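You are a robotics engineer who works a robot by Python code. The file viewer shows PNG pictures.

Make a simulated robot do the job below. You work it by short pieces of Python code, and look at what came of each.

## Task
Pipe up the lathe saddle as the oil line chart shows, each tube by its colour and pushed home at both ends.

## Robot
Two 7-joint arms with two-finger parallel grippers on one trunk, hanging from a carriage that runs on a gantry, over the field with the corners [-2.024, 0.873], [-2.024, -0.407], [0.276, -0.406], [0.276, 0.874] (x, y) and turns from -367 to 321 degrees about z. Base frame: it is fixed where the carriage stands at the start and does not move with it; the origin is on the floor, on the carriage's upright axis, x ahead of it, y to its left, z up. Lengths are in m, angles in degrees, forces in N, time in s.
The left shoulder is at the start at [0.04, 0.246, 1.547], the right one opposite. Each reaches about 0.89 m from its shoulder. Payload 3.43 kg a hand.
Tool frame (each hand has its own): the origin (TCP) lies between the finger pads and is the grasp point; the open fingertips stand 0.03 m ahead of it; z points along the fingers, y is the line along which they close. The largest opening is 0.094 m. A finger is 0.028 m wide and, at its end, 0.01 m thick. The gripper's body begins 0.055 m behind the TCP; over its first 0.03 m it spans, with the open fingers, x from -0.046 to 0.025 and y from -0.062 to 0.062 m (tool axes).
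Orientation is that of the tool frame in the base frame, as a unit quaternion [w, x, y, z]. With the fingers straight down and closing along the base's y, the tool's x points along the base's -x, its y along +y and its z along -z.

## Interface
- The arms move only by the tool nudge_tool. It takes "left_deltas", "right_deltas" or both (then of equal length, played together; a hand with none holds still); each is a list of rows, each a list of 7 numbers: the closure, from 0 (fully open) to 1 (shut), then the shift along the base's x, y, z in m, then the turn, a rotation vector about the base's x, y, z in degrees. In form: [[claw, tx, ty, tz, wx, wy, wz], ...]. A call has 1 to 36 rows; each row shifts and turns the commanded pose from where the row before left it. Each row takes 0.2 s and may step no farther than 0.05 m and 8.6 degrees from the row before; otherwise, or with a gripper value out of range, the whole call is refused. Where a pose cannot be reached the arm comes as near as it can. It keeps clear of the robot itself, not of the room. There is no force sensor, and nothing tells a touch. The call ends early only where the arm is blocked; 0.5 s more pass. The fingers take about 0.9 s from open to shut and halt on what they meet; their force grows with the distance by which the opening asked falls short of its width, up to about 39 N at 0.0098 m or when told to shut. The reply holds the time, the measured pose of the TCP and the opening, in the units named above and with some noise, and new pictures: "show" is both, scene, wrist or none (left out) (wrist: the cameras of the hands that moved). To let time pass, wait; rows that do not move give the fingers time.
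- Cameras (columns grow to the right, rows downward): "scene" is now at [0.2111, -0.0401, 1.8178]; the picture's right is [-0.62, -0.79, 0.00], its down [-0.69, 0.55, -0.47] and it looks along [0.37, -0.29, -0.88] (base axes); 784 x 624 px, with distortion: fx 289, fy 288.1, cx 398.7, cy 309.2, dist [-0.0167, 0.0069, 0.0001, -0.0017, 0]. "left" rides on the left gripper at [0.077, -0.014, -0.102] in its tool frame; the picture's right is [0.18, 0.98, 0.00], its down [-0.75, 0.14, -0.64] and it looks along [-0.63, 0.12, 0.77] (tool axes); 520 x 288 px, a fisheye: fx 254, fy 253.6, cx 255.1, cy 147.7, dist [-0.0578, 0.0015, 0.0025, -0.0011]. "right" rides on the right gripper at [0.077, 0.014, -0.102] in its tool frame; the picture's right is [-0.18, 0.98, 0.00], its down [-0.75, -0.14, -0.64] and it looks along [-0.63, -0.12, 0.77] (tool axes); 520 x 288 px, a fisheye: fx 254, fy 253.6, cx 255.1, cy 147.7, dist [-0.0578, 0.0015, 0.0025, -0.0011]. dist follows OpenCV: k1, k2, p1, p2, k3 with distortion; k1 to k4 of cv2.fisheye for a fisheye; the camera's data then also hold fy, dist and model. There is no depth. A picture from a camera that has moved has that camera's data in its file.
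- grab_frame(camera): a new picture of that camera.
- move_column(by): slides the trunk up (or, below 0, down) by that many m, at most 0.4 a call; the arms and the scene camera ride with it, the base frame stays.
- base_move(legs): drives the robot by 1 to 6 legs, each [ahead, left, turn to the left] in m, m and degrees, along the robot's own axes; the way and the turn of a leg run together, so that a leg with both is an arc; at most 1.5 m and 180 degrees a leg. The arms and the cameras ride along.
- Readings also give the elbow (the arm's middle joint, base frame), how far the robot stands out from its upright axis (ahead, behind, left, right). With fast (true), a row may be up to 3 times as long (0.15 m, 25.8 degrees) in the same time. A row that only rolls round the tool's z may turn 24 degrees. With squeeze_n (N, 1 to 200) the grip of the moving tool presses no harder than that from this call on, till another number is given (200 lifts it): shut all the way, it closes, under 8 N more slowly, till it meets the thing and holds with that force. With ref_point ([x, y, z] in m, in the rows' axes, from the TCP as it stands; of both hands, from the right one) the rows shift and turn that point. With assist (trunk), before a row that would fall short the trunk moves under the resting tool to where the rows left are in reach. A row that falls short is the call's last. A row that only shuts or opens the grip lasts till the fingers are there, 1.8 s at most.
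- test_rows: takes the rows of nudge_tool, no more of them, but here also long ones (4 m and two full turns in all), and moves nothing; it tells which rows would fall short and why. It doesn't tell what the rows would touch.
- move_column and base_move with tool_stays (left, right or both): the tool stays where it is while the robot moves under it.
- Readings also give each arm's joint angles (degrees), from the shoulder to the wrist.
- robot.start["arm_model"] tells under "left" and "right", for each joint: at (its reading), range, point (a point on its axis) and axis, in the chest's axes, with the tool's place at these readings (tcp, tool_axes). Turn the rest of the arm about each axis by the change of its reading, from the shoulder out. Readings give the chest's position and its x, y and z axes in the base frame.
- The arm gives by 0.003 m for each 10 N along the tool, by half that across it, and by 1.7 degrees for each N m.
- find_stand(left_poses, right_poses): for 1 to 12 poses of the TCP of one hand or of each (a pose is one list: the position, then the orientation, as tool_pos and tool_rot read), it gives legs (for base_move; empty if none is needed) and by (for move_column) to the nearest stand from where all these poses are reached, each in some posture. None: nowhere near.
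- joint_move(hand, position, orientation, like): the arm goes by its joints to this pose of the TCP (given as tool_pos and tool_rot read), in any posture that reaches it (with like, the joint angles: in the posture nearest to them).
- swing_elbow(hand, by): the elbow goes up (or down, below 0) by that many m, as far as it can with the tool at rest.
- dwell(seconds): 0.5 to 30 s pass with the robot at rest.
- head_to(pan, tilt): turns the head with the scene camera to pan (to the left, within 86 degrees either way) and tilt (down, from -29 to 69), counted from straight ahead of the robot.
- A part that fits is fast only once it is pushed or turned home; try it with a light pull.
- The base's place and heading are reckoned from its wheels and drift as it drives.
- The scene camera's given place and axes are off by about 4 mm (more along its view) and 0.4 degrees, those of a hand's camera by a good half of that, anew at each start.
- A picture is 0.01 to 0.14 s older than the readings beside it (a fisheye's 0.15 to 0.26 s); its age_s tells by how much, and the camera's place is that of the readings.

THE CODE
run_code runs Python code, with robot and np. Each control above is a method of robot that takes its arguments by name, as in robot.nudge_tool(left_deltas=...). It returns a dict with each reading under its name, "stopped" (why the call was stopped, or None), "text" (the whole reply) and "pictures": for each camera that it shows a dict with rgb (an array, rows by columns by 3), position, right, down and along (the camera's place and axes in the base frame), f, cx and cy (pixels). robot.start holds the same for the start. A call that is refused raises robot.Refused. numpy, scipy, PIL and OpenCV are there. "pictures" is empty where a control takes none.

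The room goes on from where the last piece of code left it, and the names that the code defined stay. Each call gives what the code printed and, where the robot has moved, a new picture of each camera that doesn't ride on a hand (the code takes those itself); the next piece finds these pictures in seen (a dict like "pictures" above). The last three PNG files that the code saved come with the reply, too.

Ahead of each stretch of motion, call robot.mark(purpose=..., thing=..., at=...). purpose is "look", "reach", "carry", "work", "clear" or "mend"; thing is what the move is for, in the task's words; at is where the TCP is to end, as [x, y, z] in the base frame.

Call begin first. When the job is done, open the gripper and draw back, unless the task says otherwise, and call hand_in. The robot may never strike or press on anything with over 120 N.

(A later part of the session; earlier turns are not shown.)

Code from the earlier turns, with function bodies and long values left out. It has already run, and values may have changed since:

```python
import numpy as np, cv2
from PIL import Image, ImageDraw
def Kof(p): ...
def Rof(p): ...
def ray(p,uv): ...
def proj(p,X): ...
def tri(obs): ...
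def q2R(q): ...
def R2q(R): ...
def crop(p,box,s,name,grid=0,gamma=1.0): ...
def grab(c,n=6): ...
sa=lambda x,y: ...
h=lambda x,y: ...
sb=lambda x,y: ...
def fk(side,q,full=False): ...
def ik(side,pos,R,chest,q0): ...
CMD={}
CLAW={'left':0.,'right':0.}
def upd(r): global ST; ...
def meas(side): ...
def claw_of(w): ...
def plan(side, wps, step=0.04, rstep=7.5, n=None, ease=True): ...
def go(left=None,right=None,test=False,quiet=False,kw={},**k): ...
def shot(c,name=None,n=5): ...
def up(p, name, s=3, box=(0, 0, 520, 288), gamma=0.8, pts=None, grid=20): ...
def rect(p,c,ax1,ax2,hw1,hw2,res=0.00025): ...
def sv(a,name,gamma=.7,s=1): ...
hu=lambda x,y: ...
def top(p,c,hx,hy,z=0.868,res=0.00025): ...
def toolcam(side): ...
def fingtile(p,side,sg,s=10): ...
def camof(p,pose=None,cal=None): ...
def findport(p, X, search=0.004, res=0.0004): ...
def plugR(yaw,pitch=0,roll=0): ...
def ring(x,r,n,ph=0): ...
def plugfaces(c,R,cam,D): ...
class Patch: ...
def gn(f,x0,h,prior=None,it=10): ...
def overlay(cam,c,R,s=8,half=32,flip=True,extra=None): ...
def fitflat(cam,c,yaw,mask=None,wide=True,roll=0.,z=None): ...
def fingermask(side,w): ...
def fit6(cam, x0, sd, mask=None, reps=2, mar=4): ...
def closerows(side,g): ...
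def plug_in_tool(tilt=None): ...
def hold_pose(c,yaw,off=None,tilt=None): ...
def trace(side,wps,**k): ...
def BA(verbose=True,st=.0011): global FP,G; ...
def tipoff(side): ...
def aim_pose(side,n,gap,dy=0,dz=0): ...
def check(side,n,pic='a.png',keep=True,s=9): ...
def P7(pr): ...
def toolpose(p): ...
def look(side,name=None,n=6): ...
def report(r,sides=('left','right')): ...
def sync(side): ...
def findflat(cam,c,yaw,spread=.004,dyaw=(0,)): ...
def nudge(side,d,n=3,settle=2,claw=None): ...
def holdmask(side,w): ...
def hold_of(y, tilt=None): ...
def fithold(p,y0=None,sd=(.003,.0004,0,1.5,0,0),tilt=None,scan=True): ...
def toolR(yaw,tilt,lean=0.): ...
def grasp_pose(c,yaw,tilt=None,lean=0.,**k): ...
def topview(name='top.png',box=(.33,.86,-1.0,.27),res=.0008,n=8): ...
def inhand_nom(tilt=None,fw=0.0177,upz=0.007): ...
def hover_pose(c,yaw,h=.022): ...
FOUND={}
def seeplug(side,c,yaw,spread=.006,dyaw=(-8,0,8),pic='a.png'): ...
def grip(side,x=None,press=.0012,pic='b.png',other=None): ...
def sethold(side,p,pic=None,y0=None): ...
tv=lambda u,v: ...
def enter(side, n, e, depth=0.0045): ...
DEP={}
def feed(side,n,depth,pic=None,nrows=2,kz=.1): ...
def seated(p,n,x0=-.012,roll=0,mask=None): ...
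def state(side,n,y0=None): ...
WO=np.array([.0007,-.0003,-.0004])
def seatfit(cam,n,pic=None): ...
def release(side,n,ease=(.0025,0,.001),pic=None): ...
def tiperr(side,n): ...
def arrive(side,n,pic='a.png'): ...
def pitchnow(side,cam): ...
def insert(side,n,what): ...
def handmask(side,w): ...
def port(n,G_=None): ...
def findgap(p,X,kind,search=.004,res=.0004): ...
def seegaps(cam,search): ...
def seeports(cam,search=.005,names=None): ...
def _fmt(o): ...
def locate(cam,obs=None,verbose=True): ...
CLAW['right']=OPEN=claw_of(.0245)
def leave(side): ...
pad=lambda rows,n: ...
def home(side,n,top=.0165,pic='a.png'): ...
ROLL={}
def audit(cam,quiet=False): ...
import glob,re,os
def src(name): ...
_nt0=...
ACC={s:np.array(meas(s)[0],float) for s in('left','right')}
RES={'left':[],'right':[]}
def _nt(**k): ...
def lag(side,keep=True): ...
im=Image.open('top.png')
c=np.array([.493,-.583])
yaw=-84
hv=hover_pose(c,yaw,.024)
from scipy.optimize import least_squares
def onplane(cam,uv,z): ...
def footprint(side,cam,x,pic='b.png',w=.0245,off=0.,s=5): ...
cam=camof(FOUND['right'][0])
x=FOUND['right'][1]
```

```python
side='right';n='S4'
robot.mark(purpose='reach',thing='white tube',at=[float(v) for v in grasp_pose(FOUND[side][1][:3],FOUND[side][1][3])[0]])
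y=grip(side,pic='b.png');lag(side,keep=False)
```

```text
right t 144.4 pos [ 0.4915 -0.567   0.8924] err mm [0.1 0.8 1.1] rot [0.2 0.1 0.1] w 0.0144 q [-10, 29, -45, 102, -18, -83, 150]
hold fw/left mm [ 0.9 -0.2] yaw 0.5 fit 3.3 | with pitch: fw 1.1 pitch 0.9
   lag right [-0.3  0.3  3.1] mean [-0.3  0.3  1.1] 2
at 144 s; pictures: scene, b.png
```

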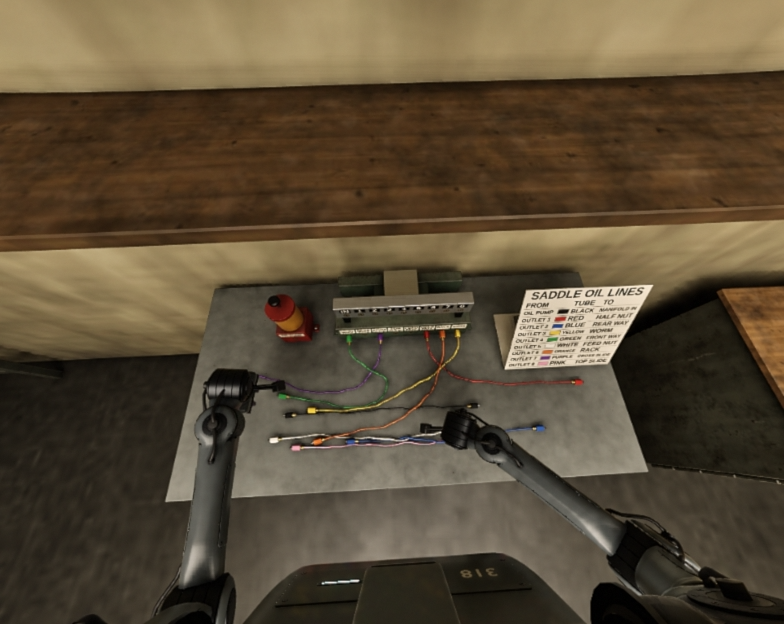

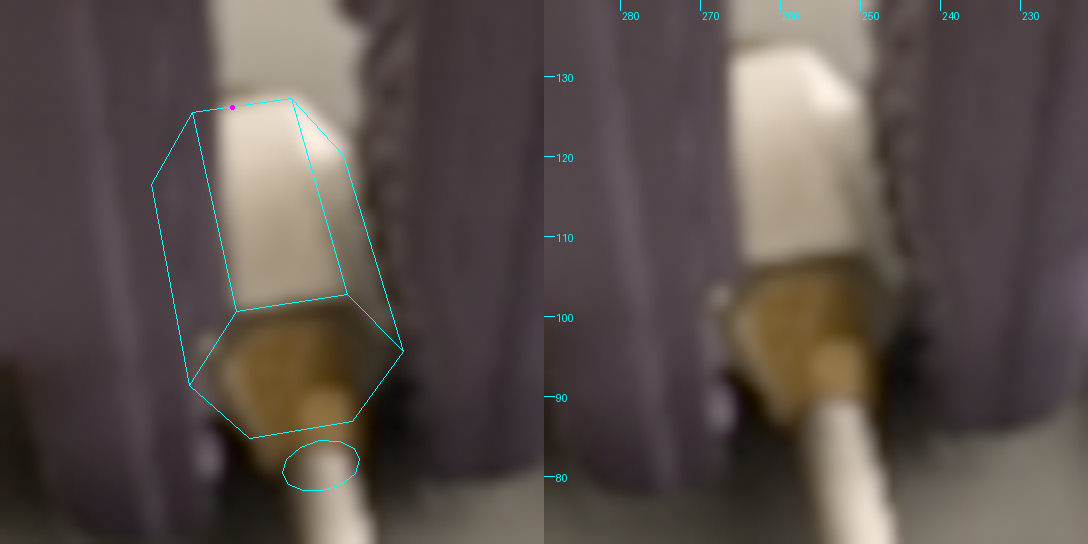

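```python
robot.mark(purpose='carry',thing='white tube',at=list(map(float,aim_pose(side,n,.006)[0])))
r=go(right=[grasp_pose((.497,-.577,.895),-80),grasp_pose((.61,-.505,.922),-40),aim_pose(side,n,.035,dz=.003),aim_pose(side,n,.006)],step=.03,settle=2)
lag(side);cam=arrive(side,n);audit(cam)
```

```text
right t 148.1 pos [ 0.7498 -0.4423  0.9228] err mm [ 0.2 -0.4 -1.7] rot [ 0.1 -0.  -0.1] w 0.0144 q [31, 13, -57, 67, -43, -58, 93]
   lag right [-0.2 -0.9  0.3] mean [-0.3 -0.1  0.9] 3
 [S1 S3 G0 G1 G2 G5 G6] d [-0.2  0.1  0.2] res 0.1 R85 tip-port mm [-5.8  0.2 -1.1] axis yaw/pitch [ 0.1 -0.1] w 0.0144
hold fw/left mm [ 1.2 -0.3] yaw -1.1 fit 2.9 | with pitch: fw 1.2 pitch 0.0
tip-port [-5.6  0.2 -1.1]
audit {'S2': np.float64(-11.8), 'S6': np.float64(-11.2), 'S7': np.float64(-11.2)}
at 148 s; pictures: scene, a.png
```

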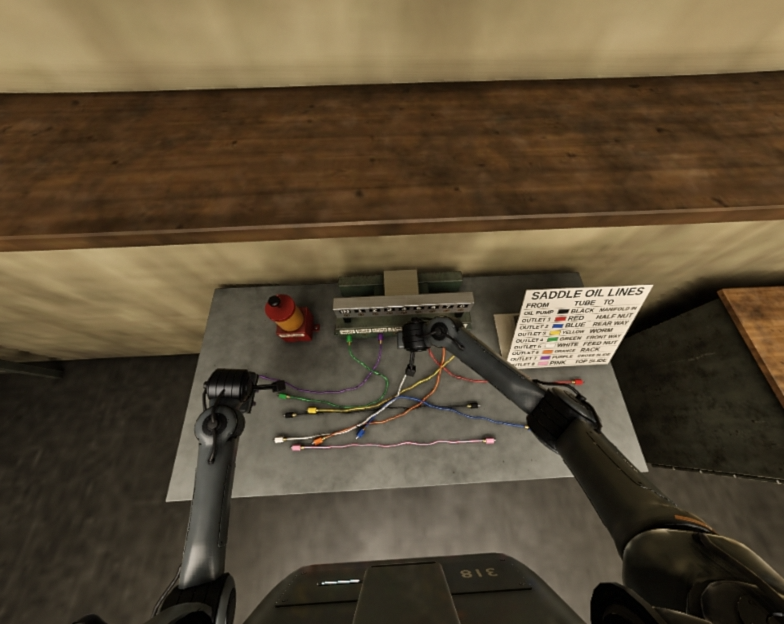

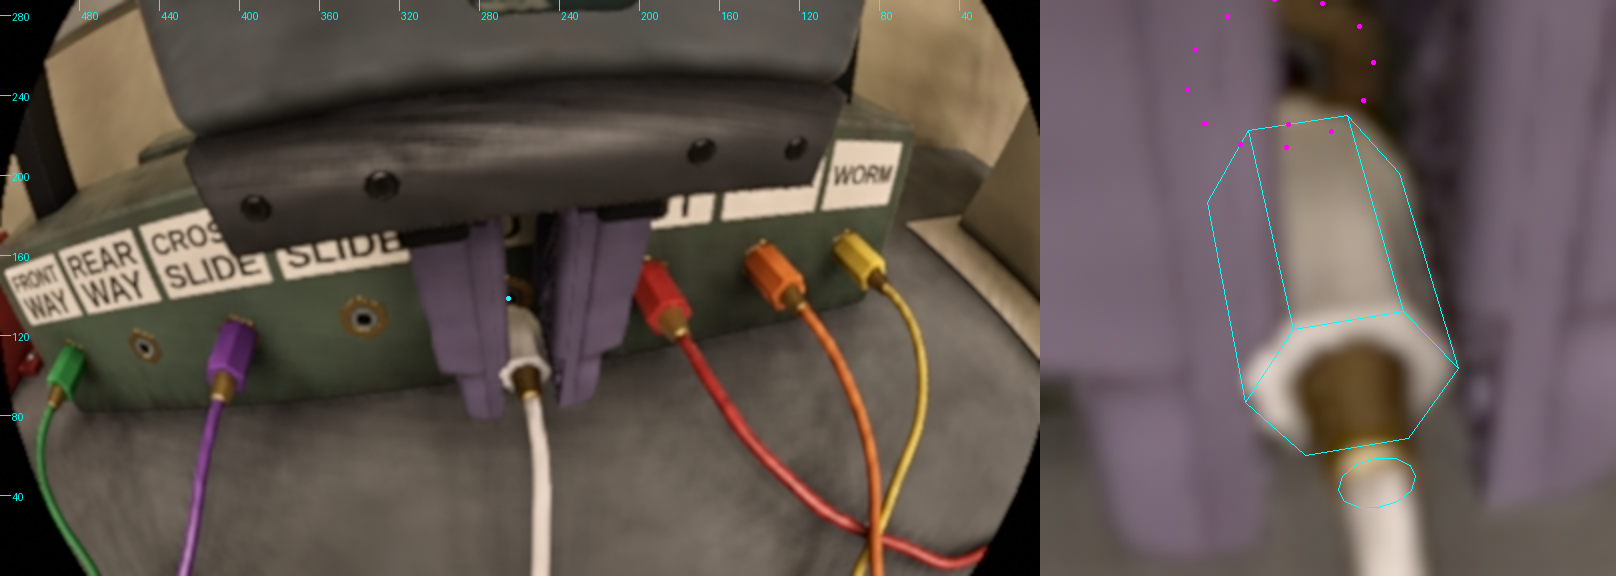

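```python
code='''
def cmdtip(side,n): return ACC[side]+np.mean(RES[side],0)+WO+CMD[side][1]@tipoff(side)-port(n)
def home(side,n,top=.0175,pic='a.png'):
    ct=cmdtip(side,n);print('   cmd tip',np.round(ct*1000,1),'DEP',DEP[side])
    d=top-float(np.clip(ct[0],DEP[side]-.001,DEP[side]+.003));dz=.0036
    rows=[[1.,.004,0,.0016,0,0,0]]+[[1.,(d-.004)/2,0,(dz-.0016)/2,0,0,0]]*2+[[1.,0,0,0,0,0,0]]*2
    r=robot.nudge_tool(**{side+'_deltas':rows});upd(r);DEP[side]=top
    if r['stopped'] or 'out of reach' in r['text']: print(r['text']);raise RuntimeError('short')
    cam,e=check(side,n,pic=pic,keep=False);p1,sl=pitchnow(side,cam);print('   pitch',round(p1,1),'slip',round(sl*1000,1))
    assert e[0]+min(sl,0)>.0055,'not home'
    for k in range(2):
        d0=e[0];nudge(side,np.array([.003,0,.0013]),n=1,settle=2);top+=.003;dz+=.0013;DEP[side]=top
        cam,e=check(side,n,pic=pic,keep=False)
        if e[0]-d0<.0004: break
    p1,sl=pitchnow(side,cam);print('   pitch',round(p1,1),'slip',round(sl*1000,1));d0=e[0]
    assert e[0]+min(sl,0)>.0066,'not home'
    nudge(side,np.array([d0-.0025-top,0,-dz-.0004]),n=3,settle=2)
    cam,e=check(side,n,pic=pic,keep=False);print('   under light pull moved',round((e[0]-d0)*1000,1),'cmd tip',np.round(cmdtip(side,n)*1000,1))
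    assert e[0]>d0-.0007,'came out'
    return release(side,n,ease=(.0012,0,.0006),pic=pic)
'''
open('lib20.py','w').write(code);exec(code);print(WO)
x=insert(side,n,'white tube into FEED NUT port');CLAW[side]=OPEN;lag(side)
```

```text
[ 0.0007 -0.0003 -0.0004]
 [S1 S3 G0 G1 G2 G5 G6] d [ 0.   0.5 -0. ] res 0.1 R86 tip-port mm [-1.5  0.1  0. ] axis yaw/pitch [ 0.2 -0. ] w 0.0144
 [S1 S3 G0 G1 G2 G5 G6] d [-0.8  0.  -0.3] res 0.1 R87 tip-port mm [ 0.7  0.1 -0.1] axis yaw/pitch [ 0.2 -0.1] w 0.0144
   pitch 1.5 1.6 slip 0.1
Traceback (most recent call last):
  File "code97", line 23, in <module>
    x=insert(side,n,'white tube into FEED NUT port');CLAW[side]=OPEN;lag(side)
AssertionError: not entered
at 150 s; pictures: scene, a.png
```

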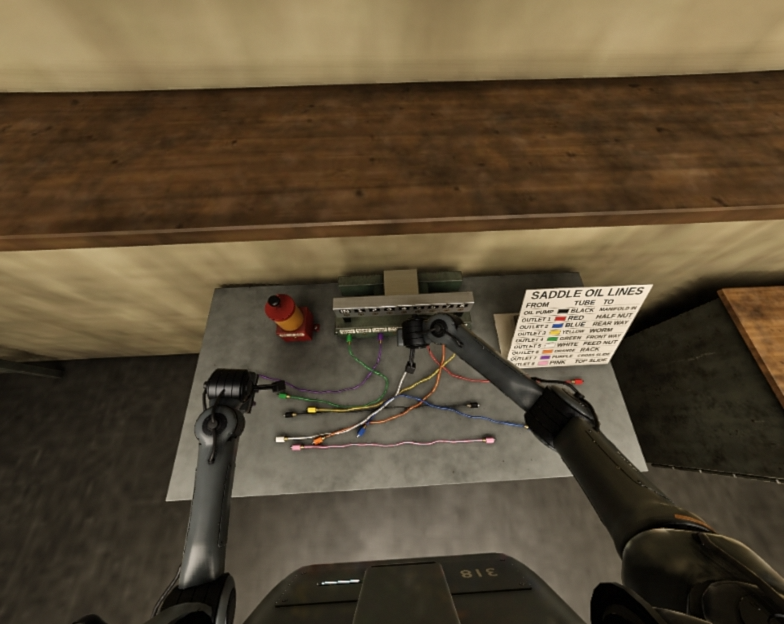

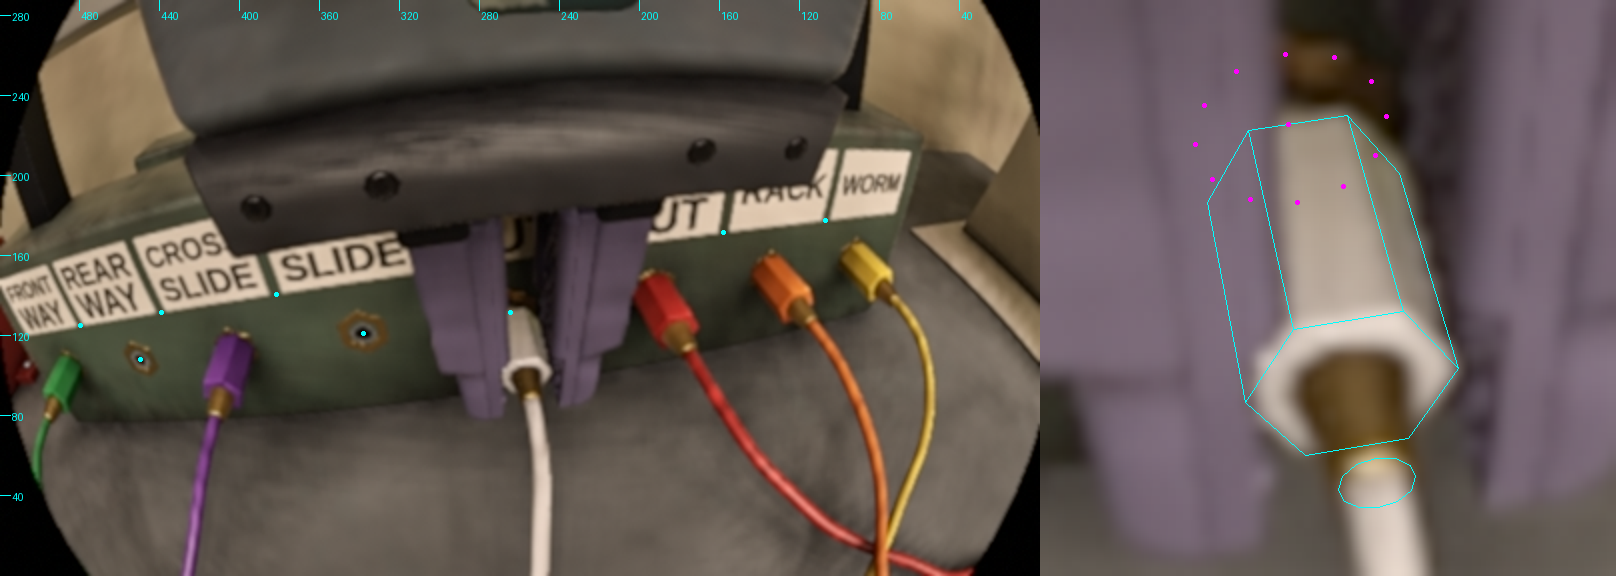

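```python
print(np.round(cmdtip(side,n)*1000,1))
nudge(side,np.array([.004,0,.0012]),n=1,settle=2);DEP[side]+=.004
cam,e=check(side,n,pic='a.png',keep=False);print(pitchnow(side,cam),np.round(cmdtip(side,n)*1000,1))
```

```text
[ 4.6 -0.1  0.2]
 [S1 S3 G0 G1 G2 G5 G6] d [0.  0.3 0.3] res 0.1 R88 tip-port mm [ 2.9  0.2 -0. ] axis yaw/pitch [ 0.1 -0.4] w 0.0144
(np.float64(1.774475030956276), np.float64(0.0001571413310472072)) [ 8.5 -0.2  1.2]
at 151 s; pictures: scene, a.png
```

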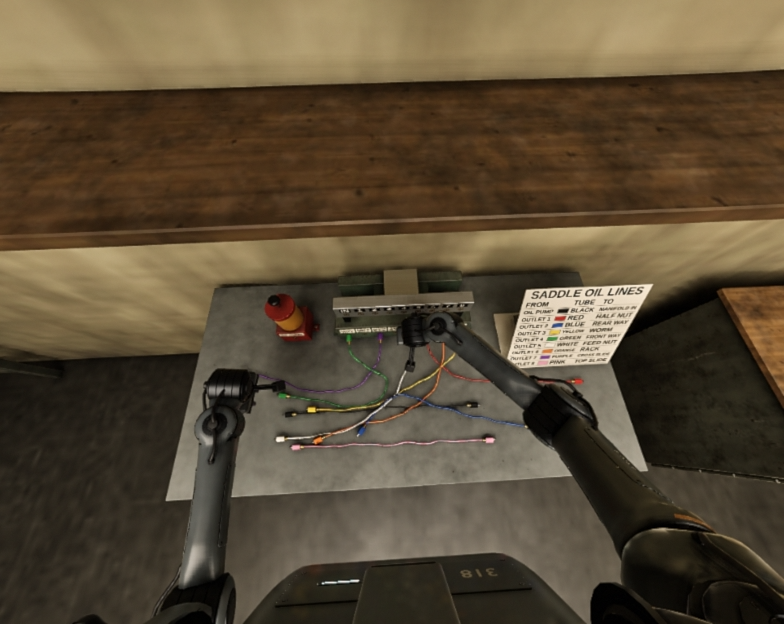

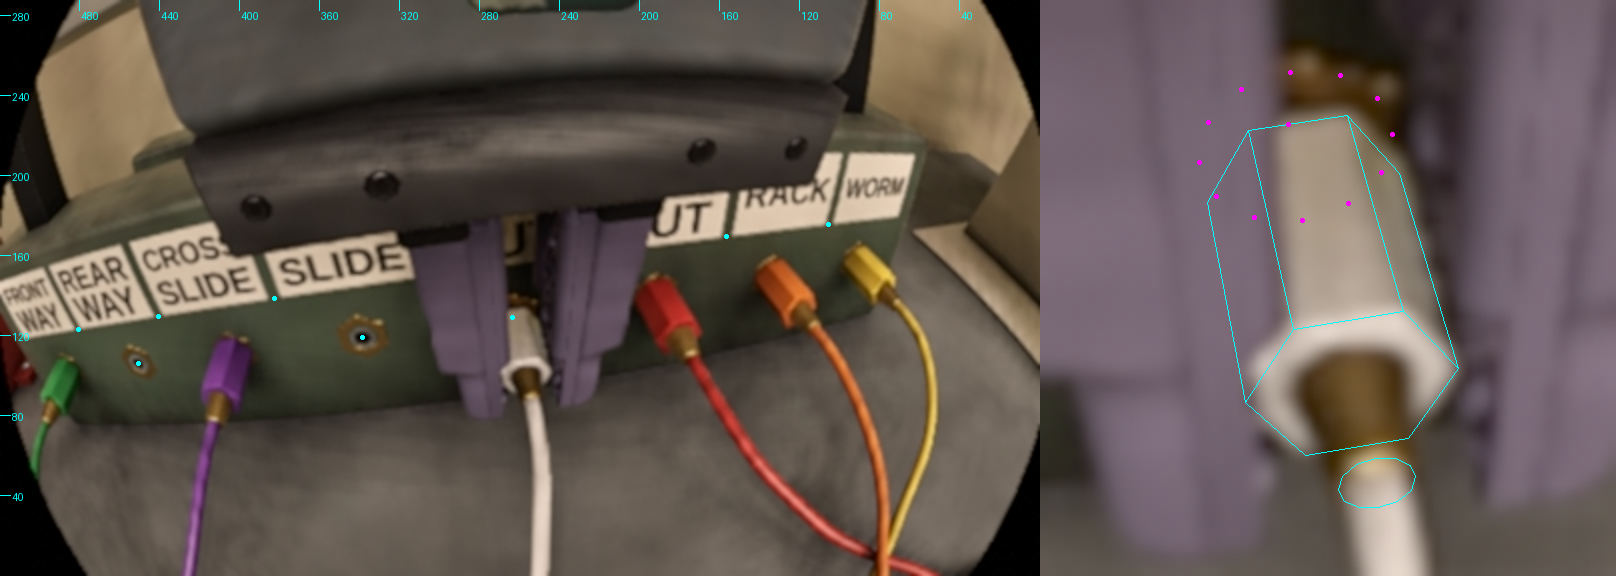

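```python
code='''
def home(side,n,top=.0175,pic='a.png'):
    ct=cmdtip(side,n);print('   cmd tip',np.round(ct*1000,1))
    d=top-float(np.clip(ct[0],DEP[side]-.002,DEP[side]+.003));dz=.0036;dzn=dz-DZ[side]
    rows=[[1.,d/3,0,dzn*.5,0,0,0]]+[[1.,d/3,0,dzn/4,0,0,0]]*2+[[1.,0,0,0,0,0,0]]*2
    r=robot.nudge_tool(**{side+'_deltas':rows});upd(r);DEP[side]=top
    if r['stopped'] or 'out of reach' in r['text']: print(r['text']);raise RuntimeError('short')
    cam,e=check(side,n,pic=pic,keep=False);p1,sl=pitchnow(side,cam);print('   pitch',round(p1,1),'slip',round(sl*1000,1))
    assert e[0]+min(sl,0)>.0055,'not home'
    for k in range(2):
        d0=e[0];nudge(side,np.array([.003,0,.0013]),n=1,settle=2);top+=.003;dz+=.0013;DEP[side]=top
        cam,e=check(side,n,pic=pic,keep=False)
        if e[0]-d0<.0005: break
    p1,sl=pitchnow(side,cam);print('   pitch',round(p1,1),'slip',round(sl*1000,1));d0=e[0];DZ[side]=dz
    assert e[0]+min(sl,0)>.0066,'not home'
    nudge(side,np.array([d0-.0025-top,0,-dz-.0004]),n=3,settle=2)
    cam,e=check(side,n,pic=pic,keep=False);print('   under light pull moved',round((e[0]-d0)*1000,1),'cmd tip',np.round(cmdtip(side,n)*1000,1))
    assert e[0]>d0-.0007,'came out'
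    return release(side,n,ease=(.0012,0,.0006),pic=pic)
def enter(side,n,e,depth=.0075):
    ct=cmdtip(side,n);d=depth-float(np.clip(ct[0],e[0]-.0005,e[0]+.003))
    rows=[[1.,d*.55,-e[1]*.7,-e[2]*.7,0,0,0],[1.,d*.45,0,.0008,0,0,0]]+[[1.,0,0,0,0,0,0]]*2
    r=robot.nudge_tool(**{side+'_deltas':[[float(v) for v in q] for q in rows]});upd(r);DEP[side]=depth;DZ[side]=.0008
    if r['stopped'] or 'out of reach' in r['text']: print(r['text']);raise RuntimeError('short')
'''
_enter0=enter
open('lib21.py','w').write(code);exec(code);DZ={'right':.0012,'left':0}
import dis;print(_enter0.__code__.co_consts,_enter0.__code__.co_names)
x=home(side,n);CLAW[side]=OPEN;lag(side)
```

```text
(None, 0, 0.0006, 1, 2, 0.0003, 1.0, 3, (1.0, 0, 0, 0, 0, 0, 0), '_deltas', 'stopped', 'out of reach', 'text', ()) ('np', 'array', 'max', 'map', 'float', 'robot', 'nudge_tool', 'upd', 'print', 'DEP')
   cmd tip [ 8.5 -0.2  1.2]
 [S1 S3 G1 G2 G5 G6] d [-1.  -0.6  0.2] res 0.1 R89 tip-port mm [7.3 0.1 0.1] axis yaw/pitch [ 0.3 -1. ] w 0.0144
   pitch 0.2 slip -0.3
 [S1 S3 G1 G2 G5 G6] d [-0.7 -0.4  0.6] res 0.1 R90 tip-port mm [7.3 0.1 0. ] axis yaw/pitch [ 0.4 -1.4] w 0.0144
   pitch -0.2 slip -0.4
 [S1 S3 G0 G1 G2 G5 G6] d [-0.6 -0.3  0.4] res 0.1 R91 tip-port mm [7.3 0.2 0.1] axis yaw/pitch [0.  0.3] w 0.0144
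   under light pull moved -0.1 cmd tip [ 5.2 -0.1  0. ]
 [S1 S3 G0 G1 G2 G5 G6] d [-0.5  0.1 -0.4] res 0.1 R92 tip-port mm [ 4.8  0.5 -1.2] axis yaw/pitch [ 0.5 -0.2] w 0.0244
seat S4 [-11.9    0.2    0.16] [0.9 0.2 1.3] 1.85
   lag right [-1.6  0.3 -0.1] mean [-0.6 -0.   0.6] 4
at 155 s; pictures: scene, a.png
```

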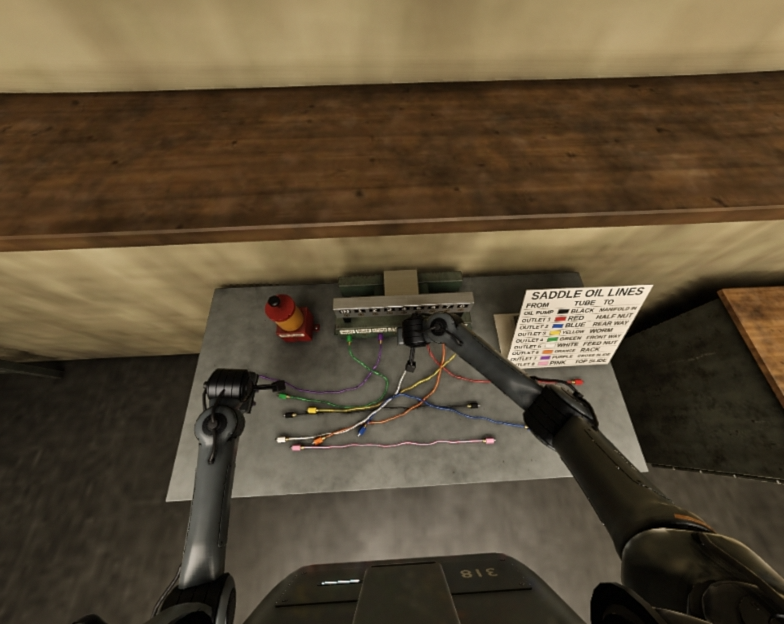

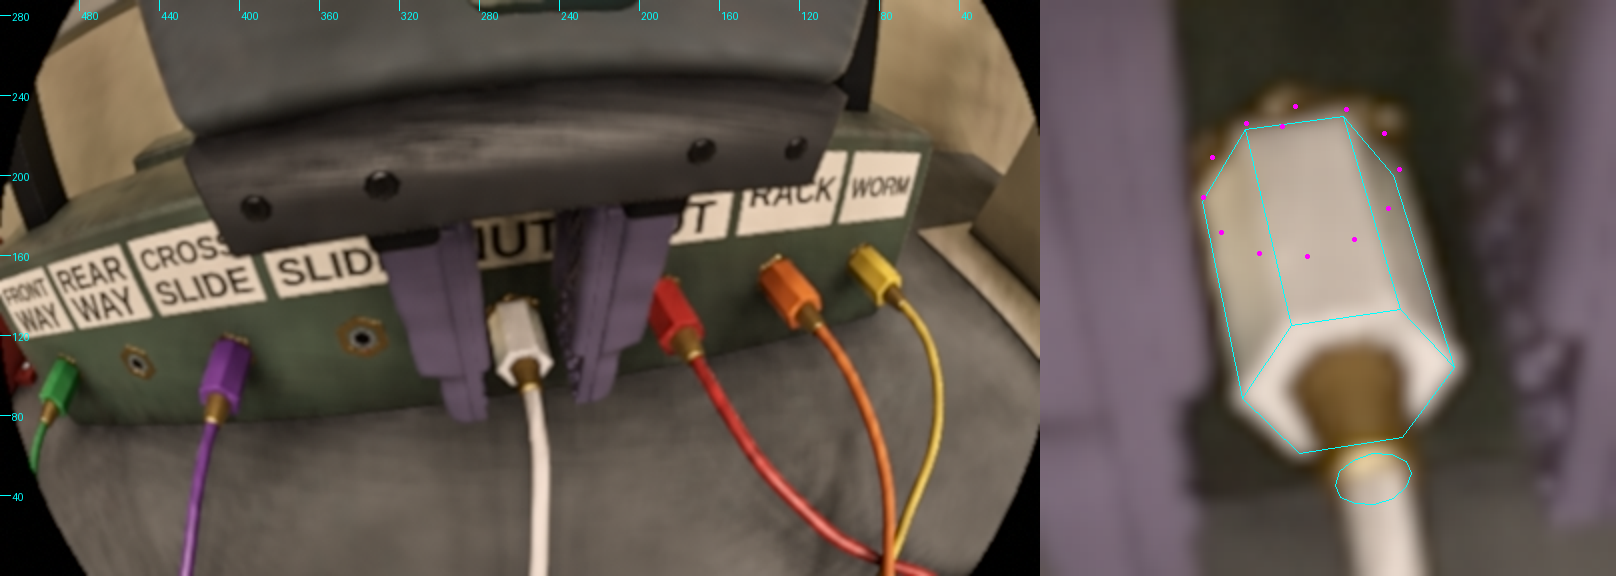

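```python
S=topview()
im=Image.open('top.png');im.crop((500,150,1100,530)).resize((1500,950),Image.LANCZOS).save('b.png')
```

```text
at 155 s; pictures: top.png, b.png
```

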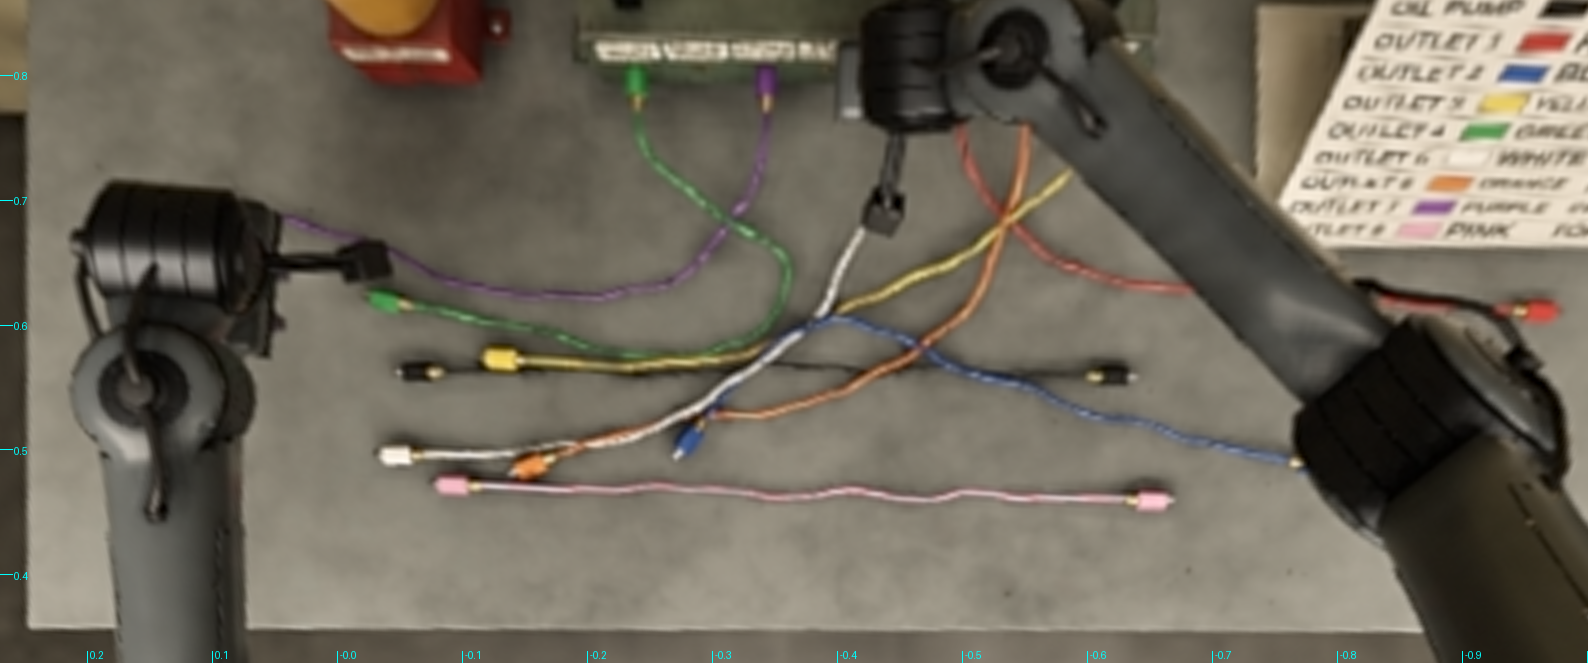

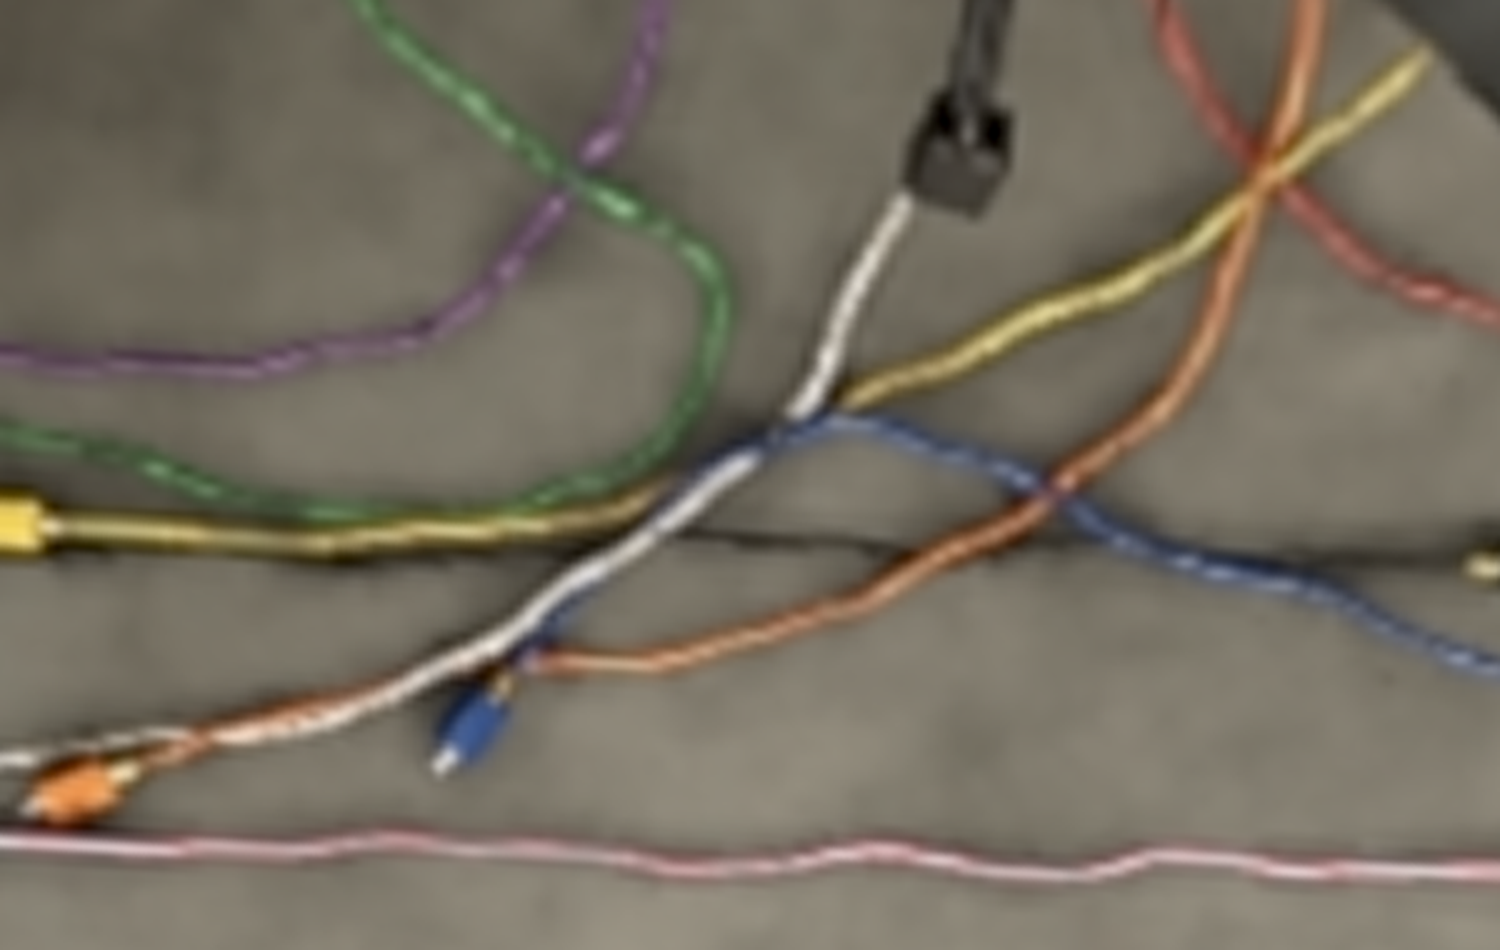

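```python
c=tv(1319,465)[:2];yaw=-95;hv=hover_pose(c,yaw,.024);print(c)
robot.mark(purpose='reach',thing='blue tube',at=list(map(float,hv[0])))
r=go(right=[leave('right'),grasp_pose((.65,-.53,.95),-32),grasp_pose((.505,-.755,.918),-87),hv],settle=2)
lag('right')
x=seeplug('right',c,yaw,.010,(-8,0,8))
```

```text
[ 0.481  -0.7842]
right t 158.7 pos [ 0.4824 -0.7716  0.9149] err mm [ 0.4  0.8 -1.6] rot [-0.1 -0.1 -0.5] w 0.0244 q [-31, 26, 3, 106, -38, -73, 143]
   lag right [-1.3  0.9 -2.3] mean [-0.7  0.2  0. ] 5
plug [   0.4801   -0.7803    0.867  -102.2694] fit 1.77 | free pitch/roll [0. 0.] 1.76
at 159 s; pictures: scene, a.png
```

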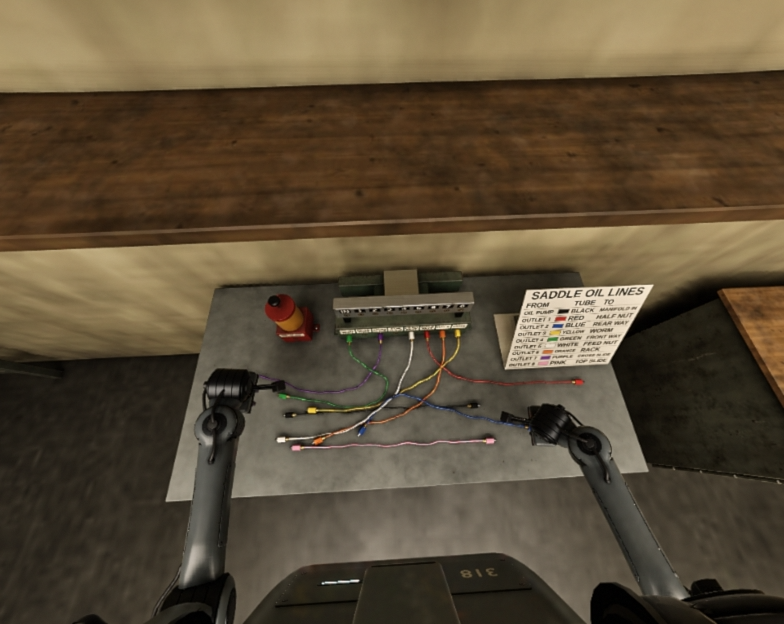

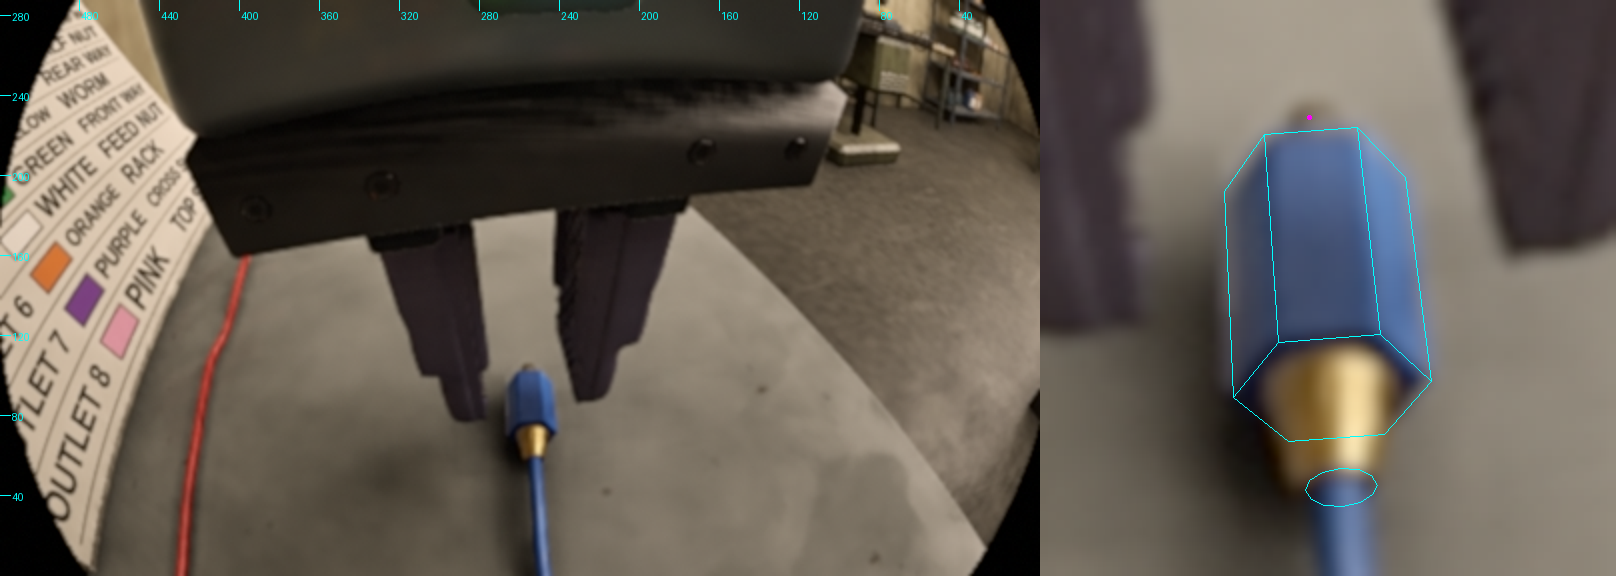

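```python
side='right';n='S1'
robot.mark(purpose='reach',thing='blue tube',at=[float(v) for v in grasp_pose(FOUND[side][1][:3],FOUND[side][1][3])[0]])
y=grip(side,pic='b.png')
W=[grasp_pose((.484,-.774,.895),-99),grasp_pose((.57,-.62,.965),-62),grasp_pose((.66,-.40,.975),-18),aim_pose(side,n,.04,dz=.012),aim_pose(side,n,.006)]
go(right=W,step=.035,settle=2,test=True)
```

```text
right t 161.0 pos [ 0.4823 -0.7689  0.8904] err mm [-0.4 -0.2 -0.9] rot [-0.2 -0.1  0.3] w 0.0144 q [-29, 26, 0, 101, -34, -72, 146]
hold fw/left mm [-0.4 -0.2] yaw 0.2 fit 3.1 | with pitch: fw -0.5 pitch -1.1
22 rows: every row is in reach
at 161 s; pictures: scene, b.png
```

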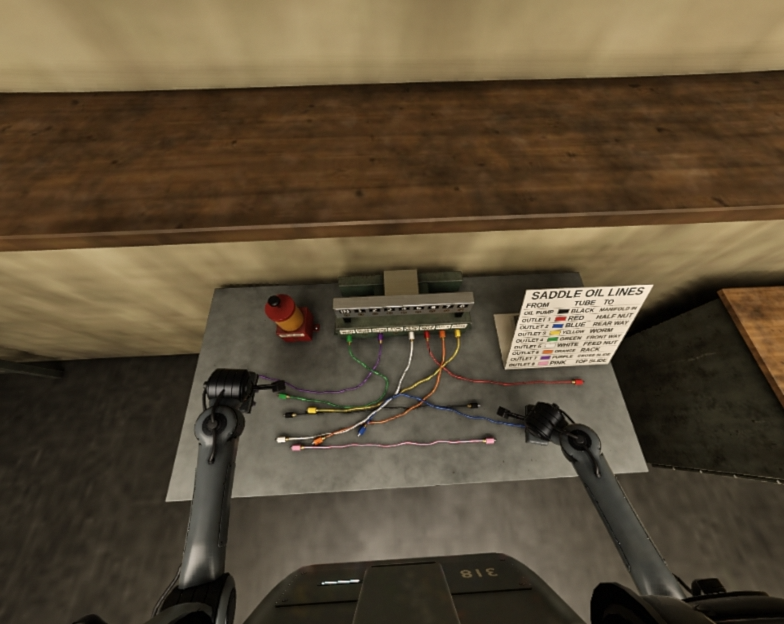

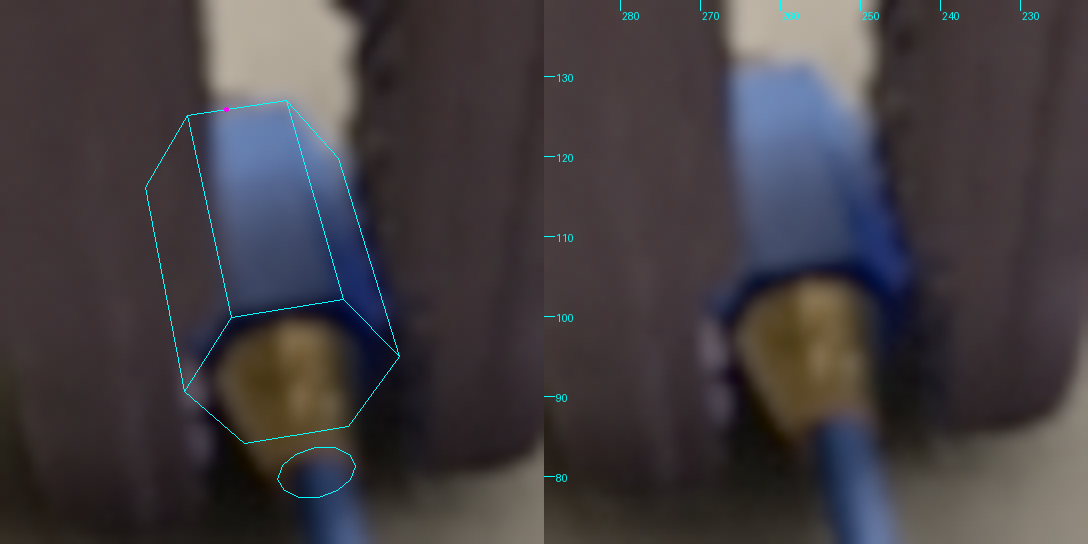

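```python
W=[grasp_pose((.484,-.772,.897),-99),grasp_pose((.56,-.63,.995),-64),grasp_pose((.665,-.40,1.0),-18),aim_pose(side,n,.04,dz=.014),aim_pose(side,n,.006)]
robot.mark(purpose='carry',thing='blue tube',at=list(map(float,aim_pose(side,n,.006)[0])))
r=go(right=W,step=.035,settle=2)
lag(side);cam=arrive(side,n);audit(cam)
```

```text
right t 165.9 pos [ 0.7504 -0.2922  0.9265] err mm [-0.1 -0.7  2. ] rot [-0.2 -0.   0.3] w 0.0144 q [41, -10, -68, 40, -37, -54, 98]
   lag right [-1.4 -0.9 -0. ] mean [-0.8 -0.   0. ] 6
 [S3 G2 G3] d [0.6 0.9 0.1] res 0.1 R94 tip-port mm [-4.8  0.4  1.8] axis yaw/pitch [0.4 0. ] w 0.0144
hold fw/left mm [-0.3 -0.2] yaw -0.5 fit 6.4 | with pitch: fw -0.7 pitch -1.5
tip-port [-4.6  0.4  1.8]
audit {'S0': np.float64(-11.2), 'S4': np.float64(-11.3), 'S5': np.float64(-12.1)}
at 166 s; pictures: scene, a.png
```

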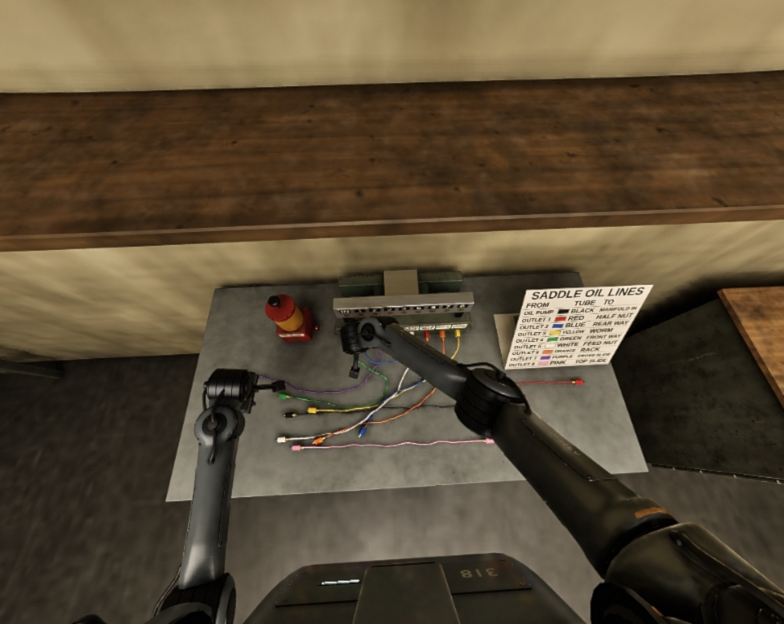

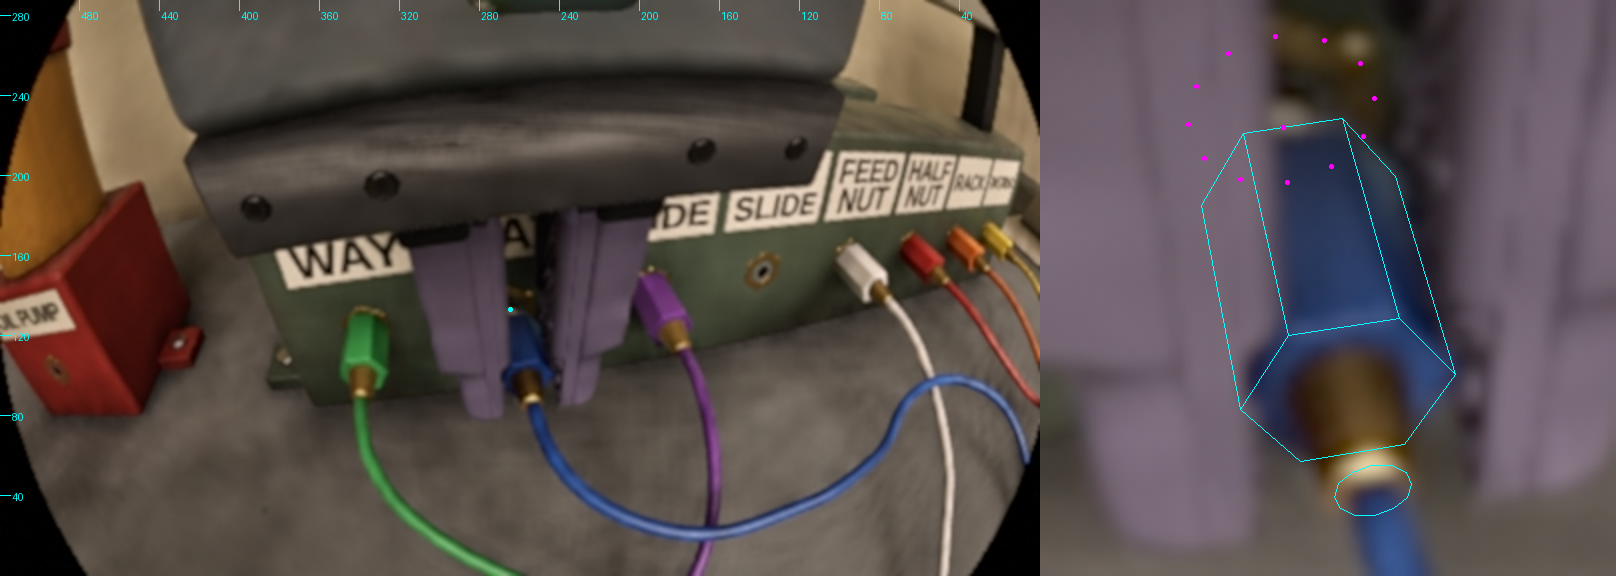

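```python
m=handmask(cam['cam'],cam['w'])
for nn in['S0','S4']:
    x_,e_=fit6(cam,np.r_[port(nn)+[-.0112,0,0],0,0,ROLL.get(nn,0)],[0,.002,.002,0,0,10],m,mar=3);print(nn,np.round((x_[:3]-port(nn))*1000,2),e_)
print(ROLL, np.round(cmdtip(side,n)*1000,1))
```

```text
S0 [-11.2   -0.46  -0.01] 3.231127632308298
S4 [-11.2   -0.17  -0.41] 1.4516243809052862
{} [-5.3  0.3  2.1]
at 166 s; pictures: none, as the robot has not moved
```

```python
x=insert(side,n,'blue tube into REAR WAY port');CLAW[side]=OPEN;lag(side)
```

```text
[S3 G2 G3] d [ 0.7  0.7 -0.4] res 0.1 R95 tip-port mm [-1.  -0.1 -0.4] axis yaw/pitch [-0.1  0. ] w 0.0144
 [S3 G2 G3] d [-0.6  0.1 -0.2] res 0.1 R96 tip-port mm [ 3.  -0.3 -0.4] axis yaw/pitch [ 0.  -0.3] w 0.0144
   pitch -0.1 1.5 slip -0.1
   cmd tip [ 6.8 -0.   1.1]
 [S3 G2 G3] d [ 0.2  0.8 -0.5] res 0.1 R97 tip-port mm [ 7.8 -0.  -0. ] axis yaw/pitch [ 0.1 -1.2] w 0.0144
   pitch 1.8 slip 0.1
 [S3 G2 G3] d [ 0.   0.6 -0.8] res 0.1 R98 tip-port mm [ 7.9 -0.  -0.1] axis yaw/pitch [ 0.1 -1.4] w 0.0144
   pitch 2.1 slip 0.1
 [S3 G2 G3] d [-0.4 -0.1 -0.2] res 0.1 R99 tip-port mm [ 8.  -0.1  0.1] axis yaw/pitch [-0.1  0.3] w 0.0144
   under light pull moved 0.1 cmd tip [ 5.6 -0.   0.2]
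 [S3 G2 G3] d [-0.   0.5 -0.1] res 0.1 R100 tip-port mm [ 6.9 -0.  -0.2] axis yaw/pitch [-0.1  0.3] w 0.0245
seat S1 [-10.23  -0.18  -0.22] [1.  3.2 1.1] 3.85
   lag right [-1.4 -0.9 -0.8] mean [-0.9 -0.1 -0.1] 7
at 171 s; pictures: scene, a.png
```

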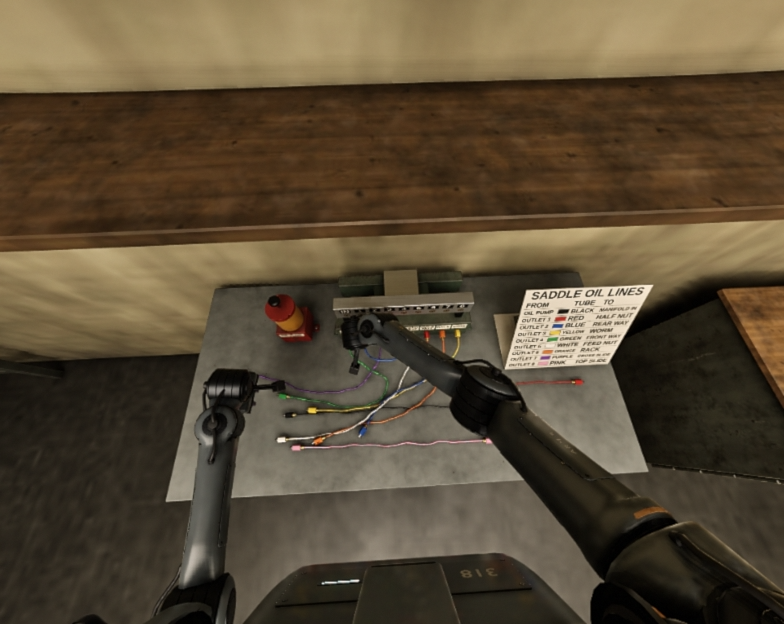

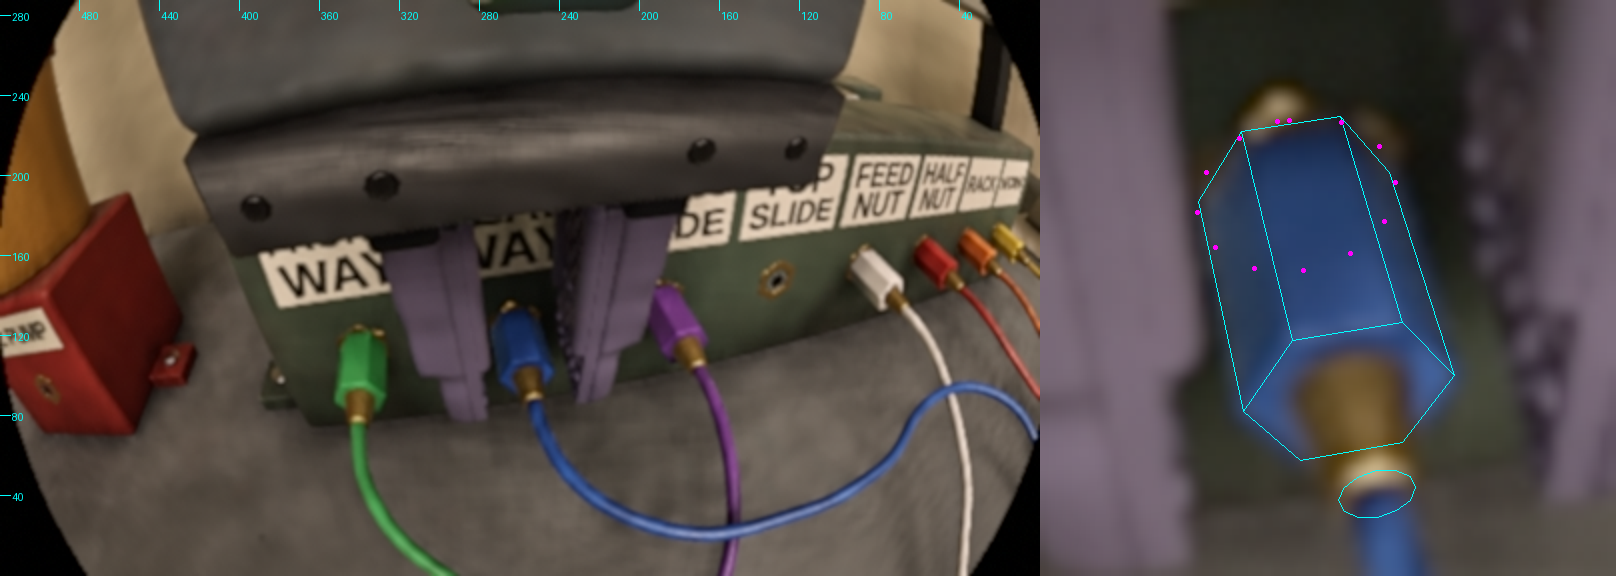

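```python
c=tv(452,485)[:2];yaw=89;hv=hover_pose(c,yaw,.024);print(c,tv(452,454))
sync('left');CMD['left']=(ACC['left']+WO,CMD['left'][1])
robot.mark(purpose='reach',thing='pink tube',at=list(map(float,hv[0])))
r=go(right=[leave('right'),grasp_pose((.66,-.42,.99),-25),grasp_pose((.48,-.70,.97),-82)],left=[grasp_pose((.50,-.07,.925),88),hv],settle=2)
lag('right');lag('left')
x=seeplug('left',c,yaw,.008,(-8,0,8))
footprint('left',camof(FOUND['left'][0]),x)
S=topview()
```

```text
[ 0.465  -0.0906] [ 0.4898 -0.0906  0.867 ]
left t 175.0 pos [ 0.462  -0.1038  0.919 ] err mm [-2.8 -1.3  2.5] rot [-0.1 -0.1 -0.2] w 0.0245 q [-31, 30, -23, 112, 2, -79, 121]
right t 175.0 pos [ 0.48   -0.6868  0.9962] err mm [1.7 1.4 0.7] rot [ 0.1  0.2 -0. ] w 0.0245 q [-33, 14, 5, 123, -56, -89, 142]
   lag right [ 0.9  1.4 -0.3] mean [-0.7  0.1 -0.1] 8
   lag left [-2.8 -1.3  2.5] mean [-1.4 -0.7  1.3] 2
plug [ 0.4643 -0.0916  0.867  87.4897] fit 1.31 | free pitch/roll [2.  2.1] 1.2
at 175 s; pictures: scene, a.png, b.png, top.png
```

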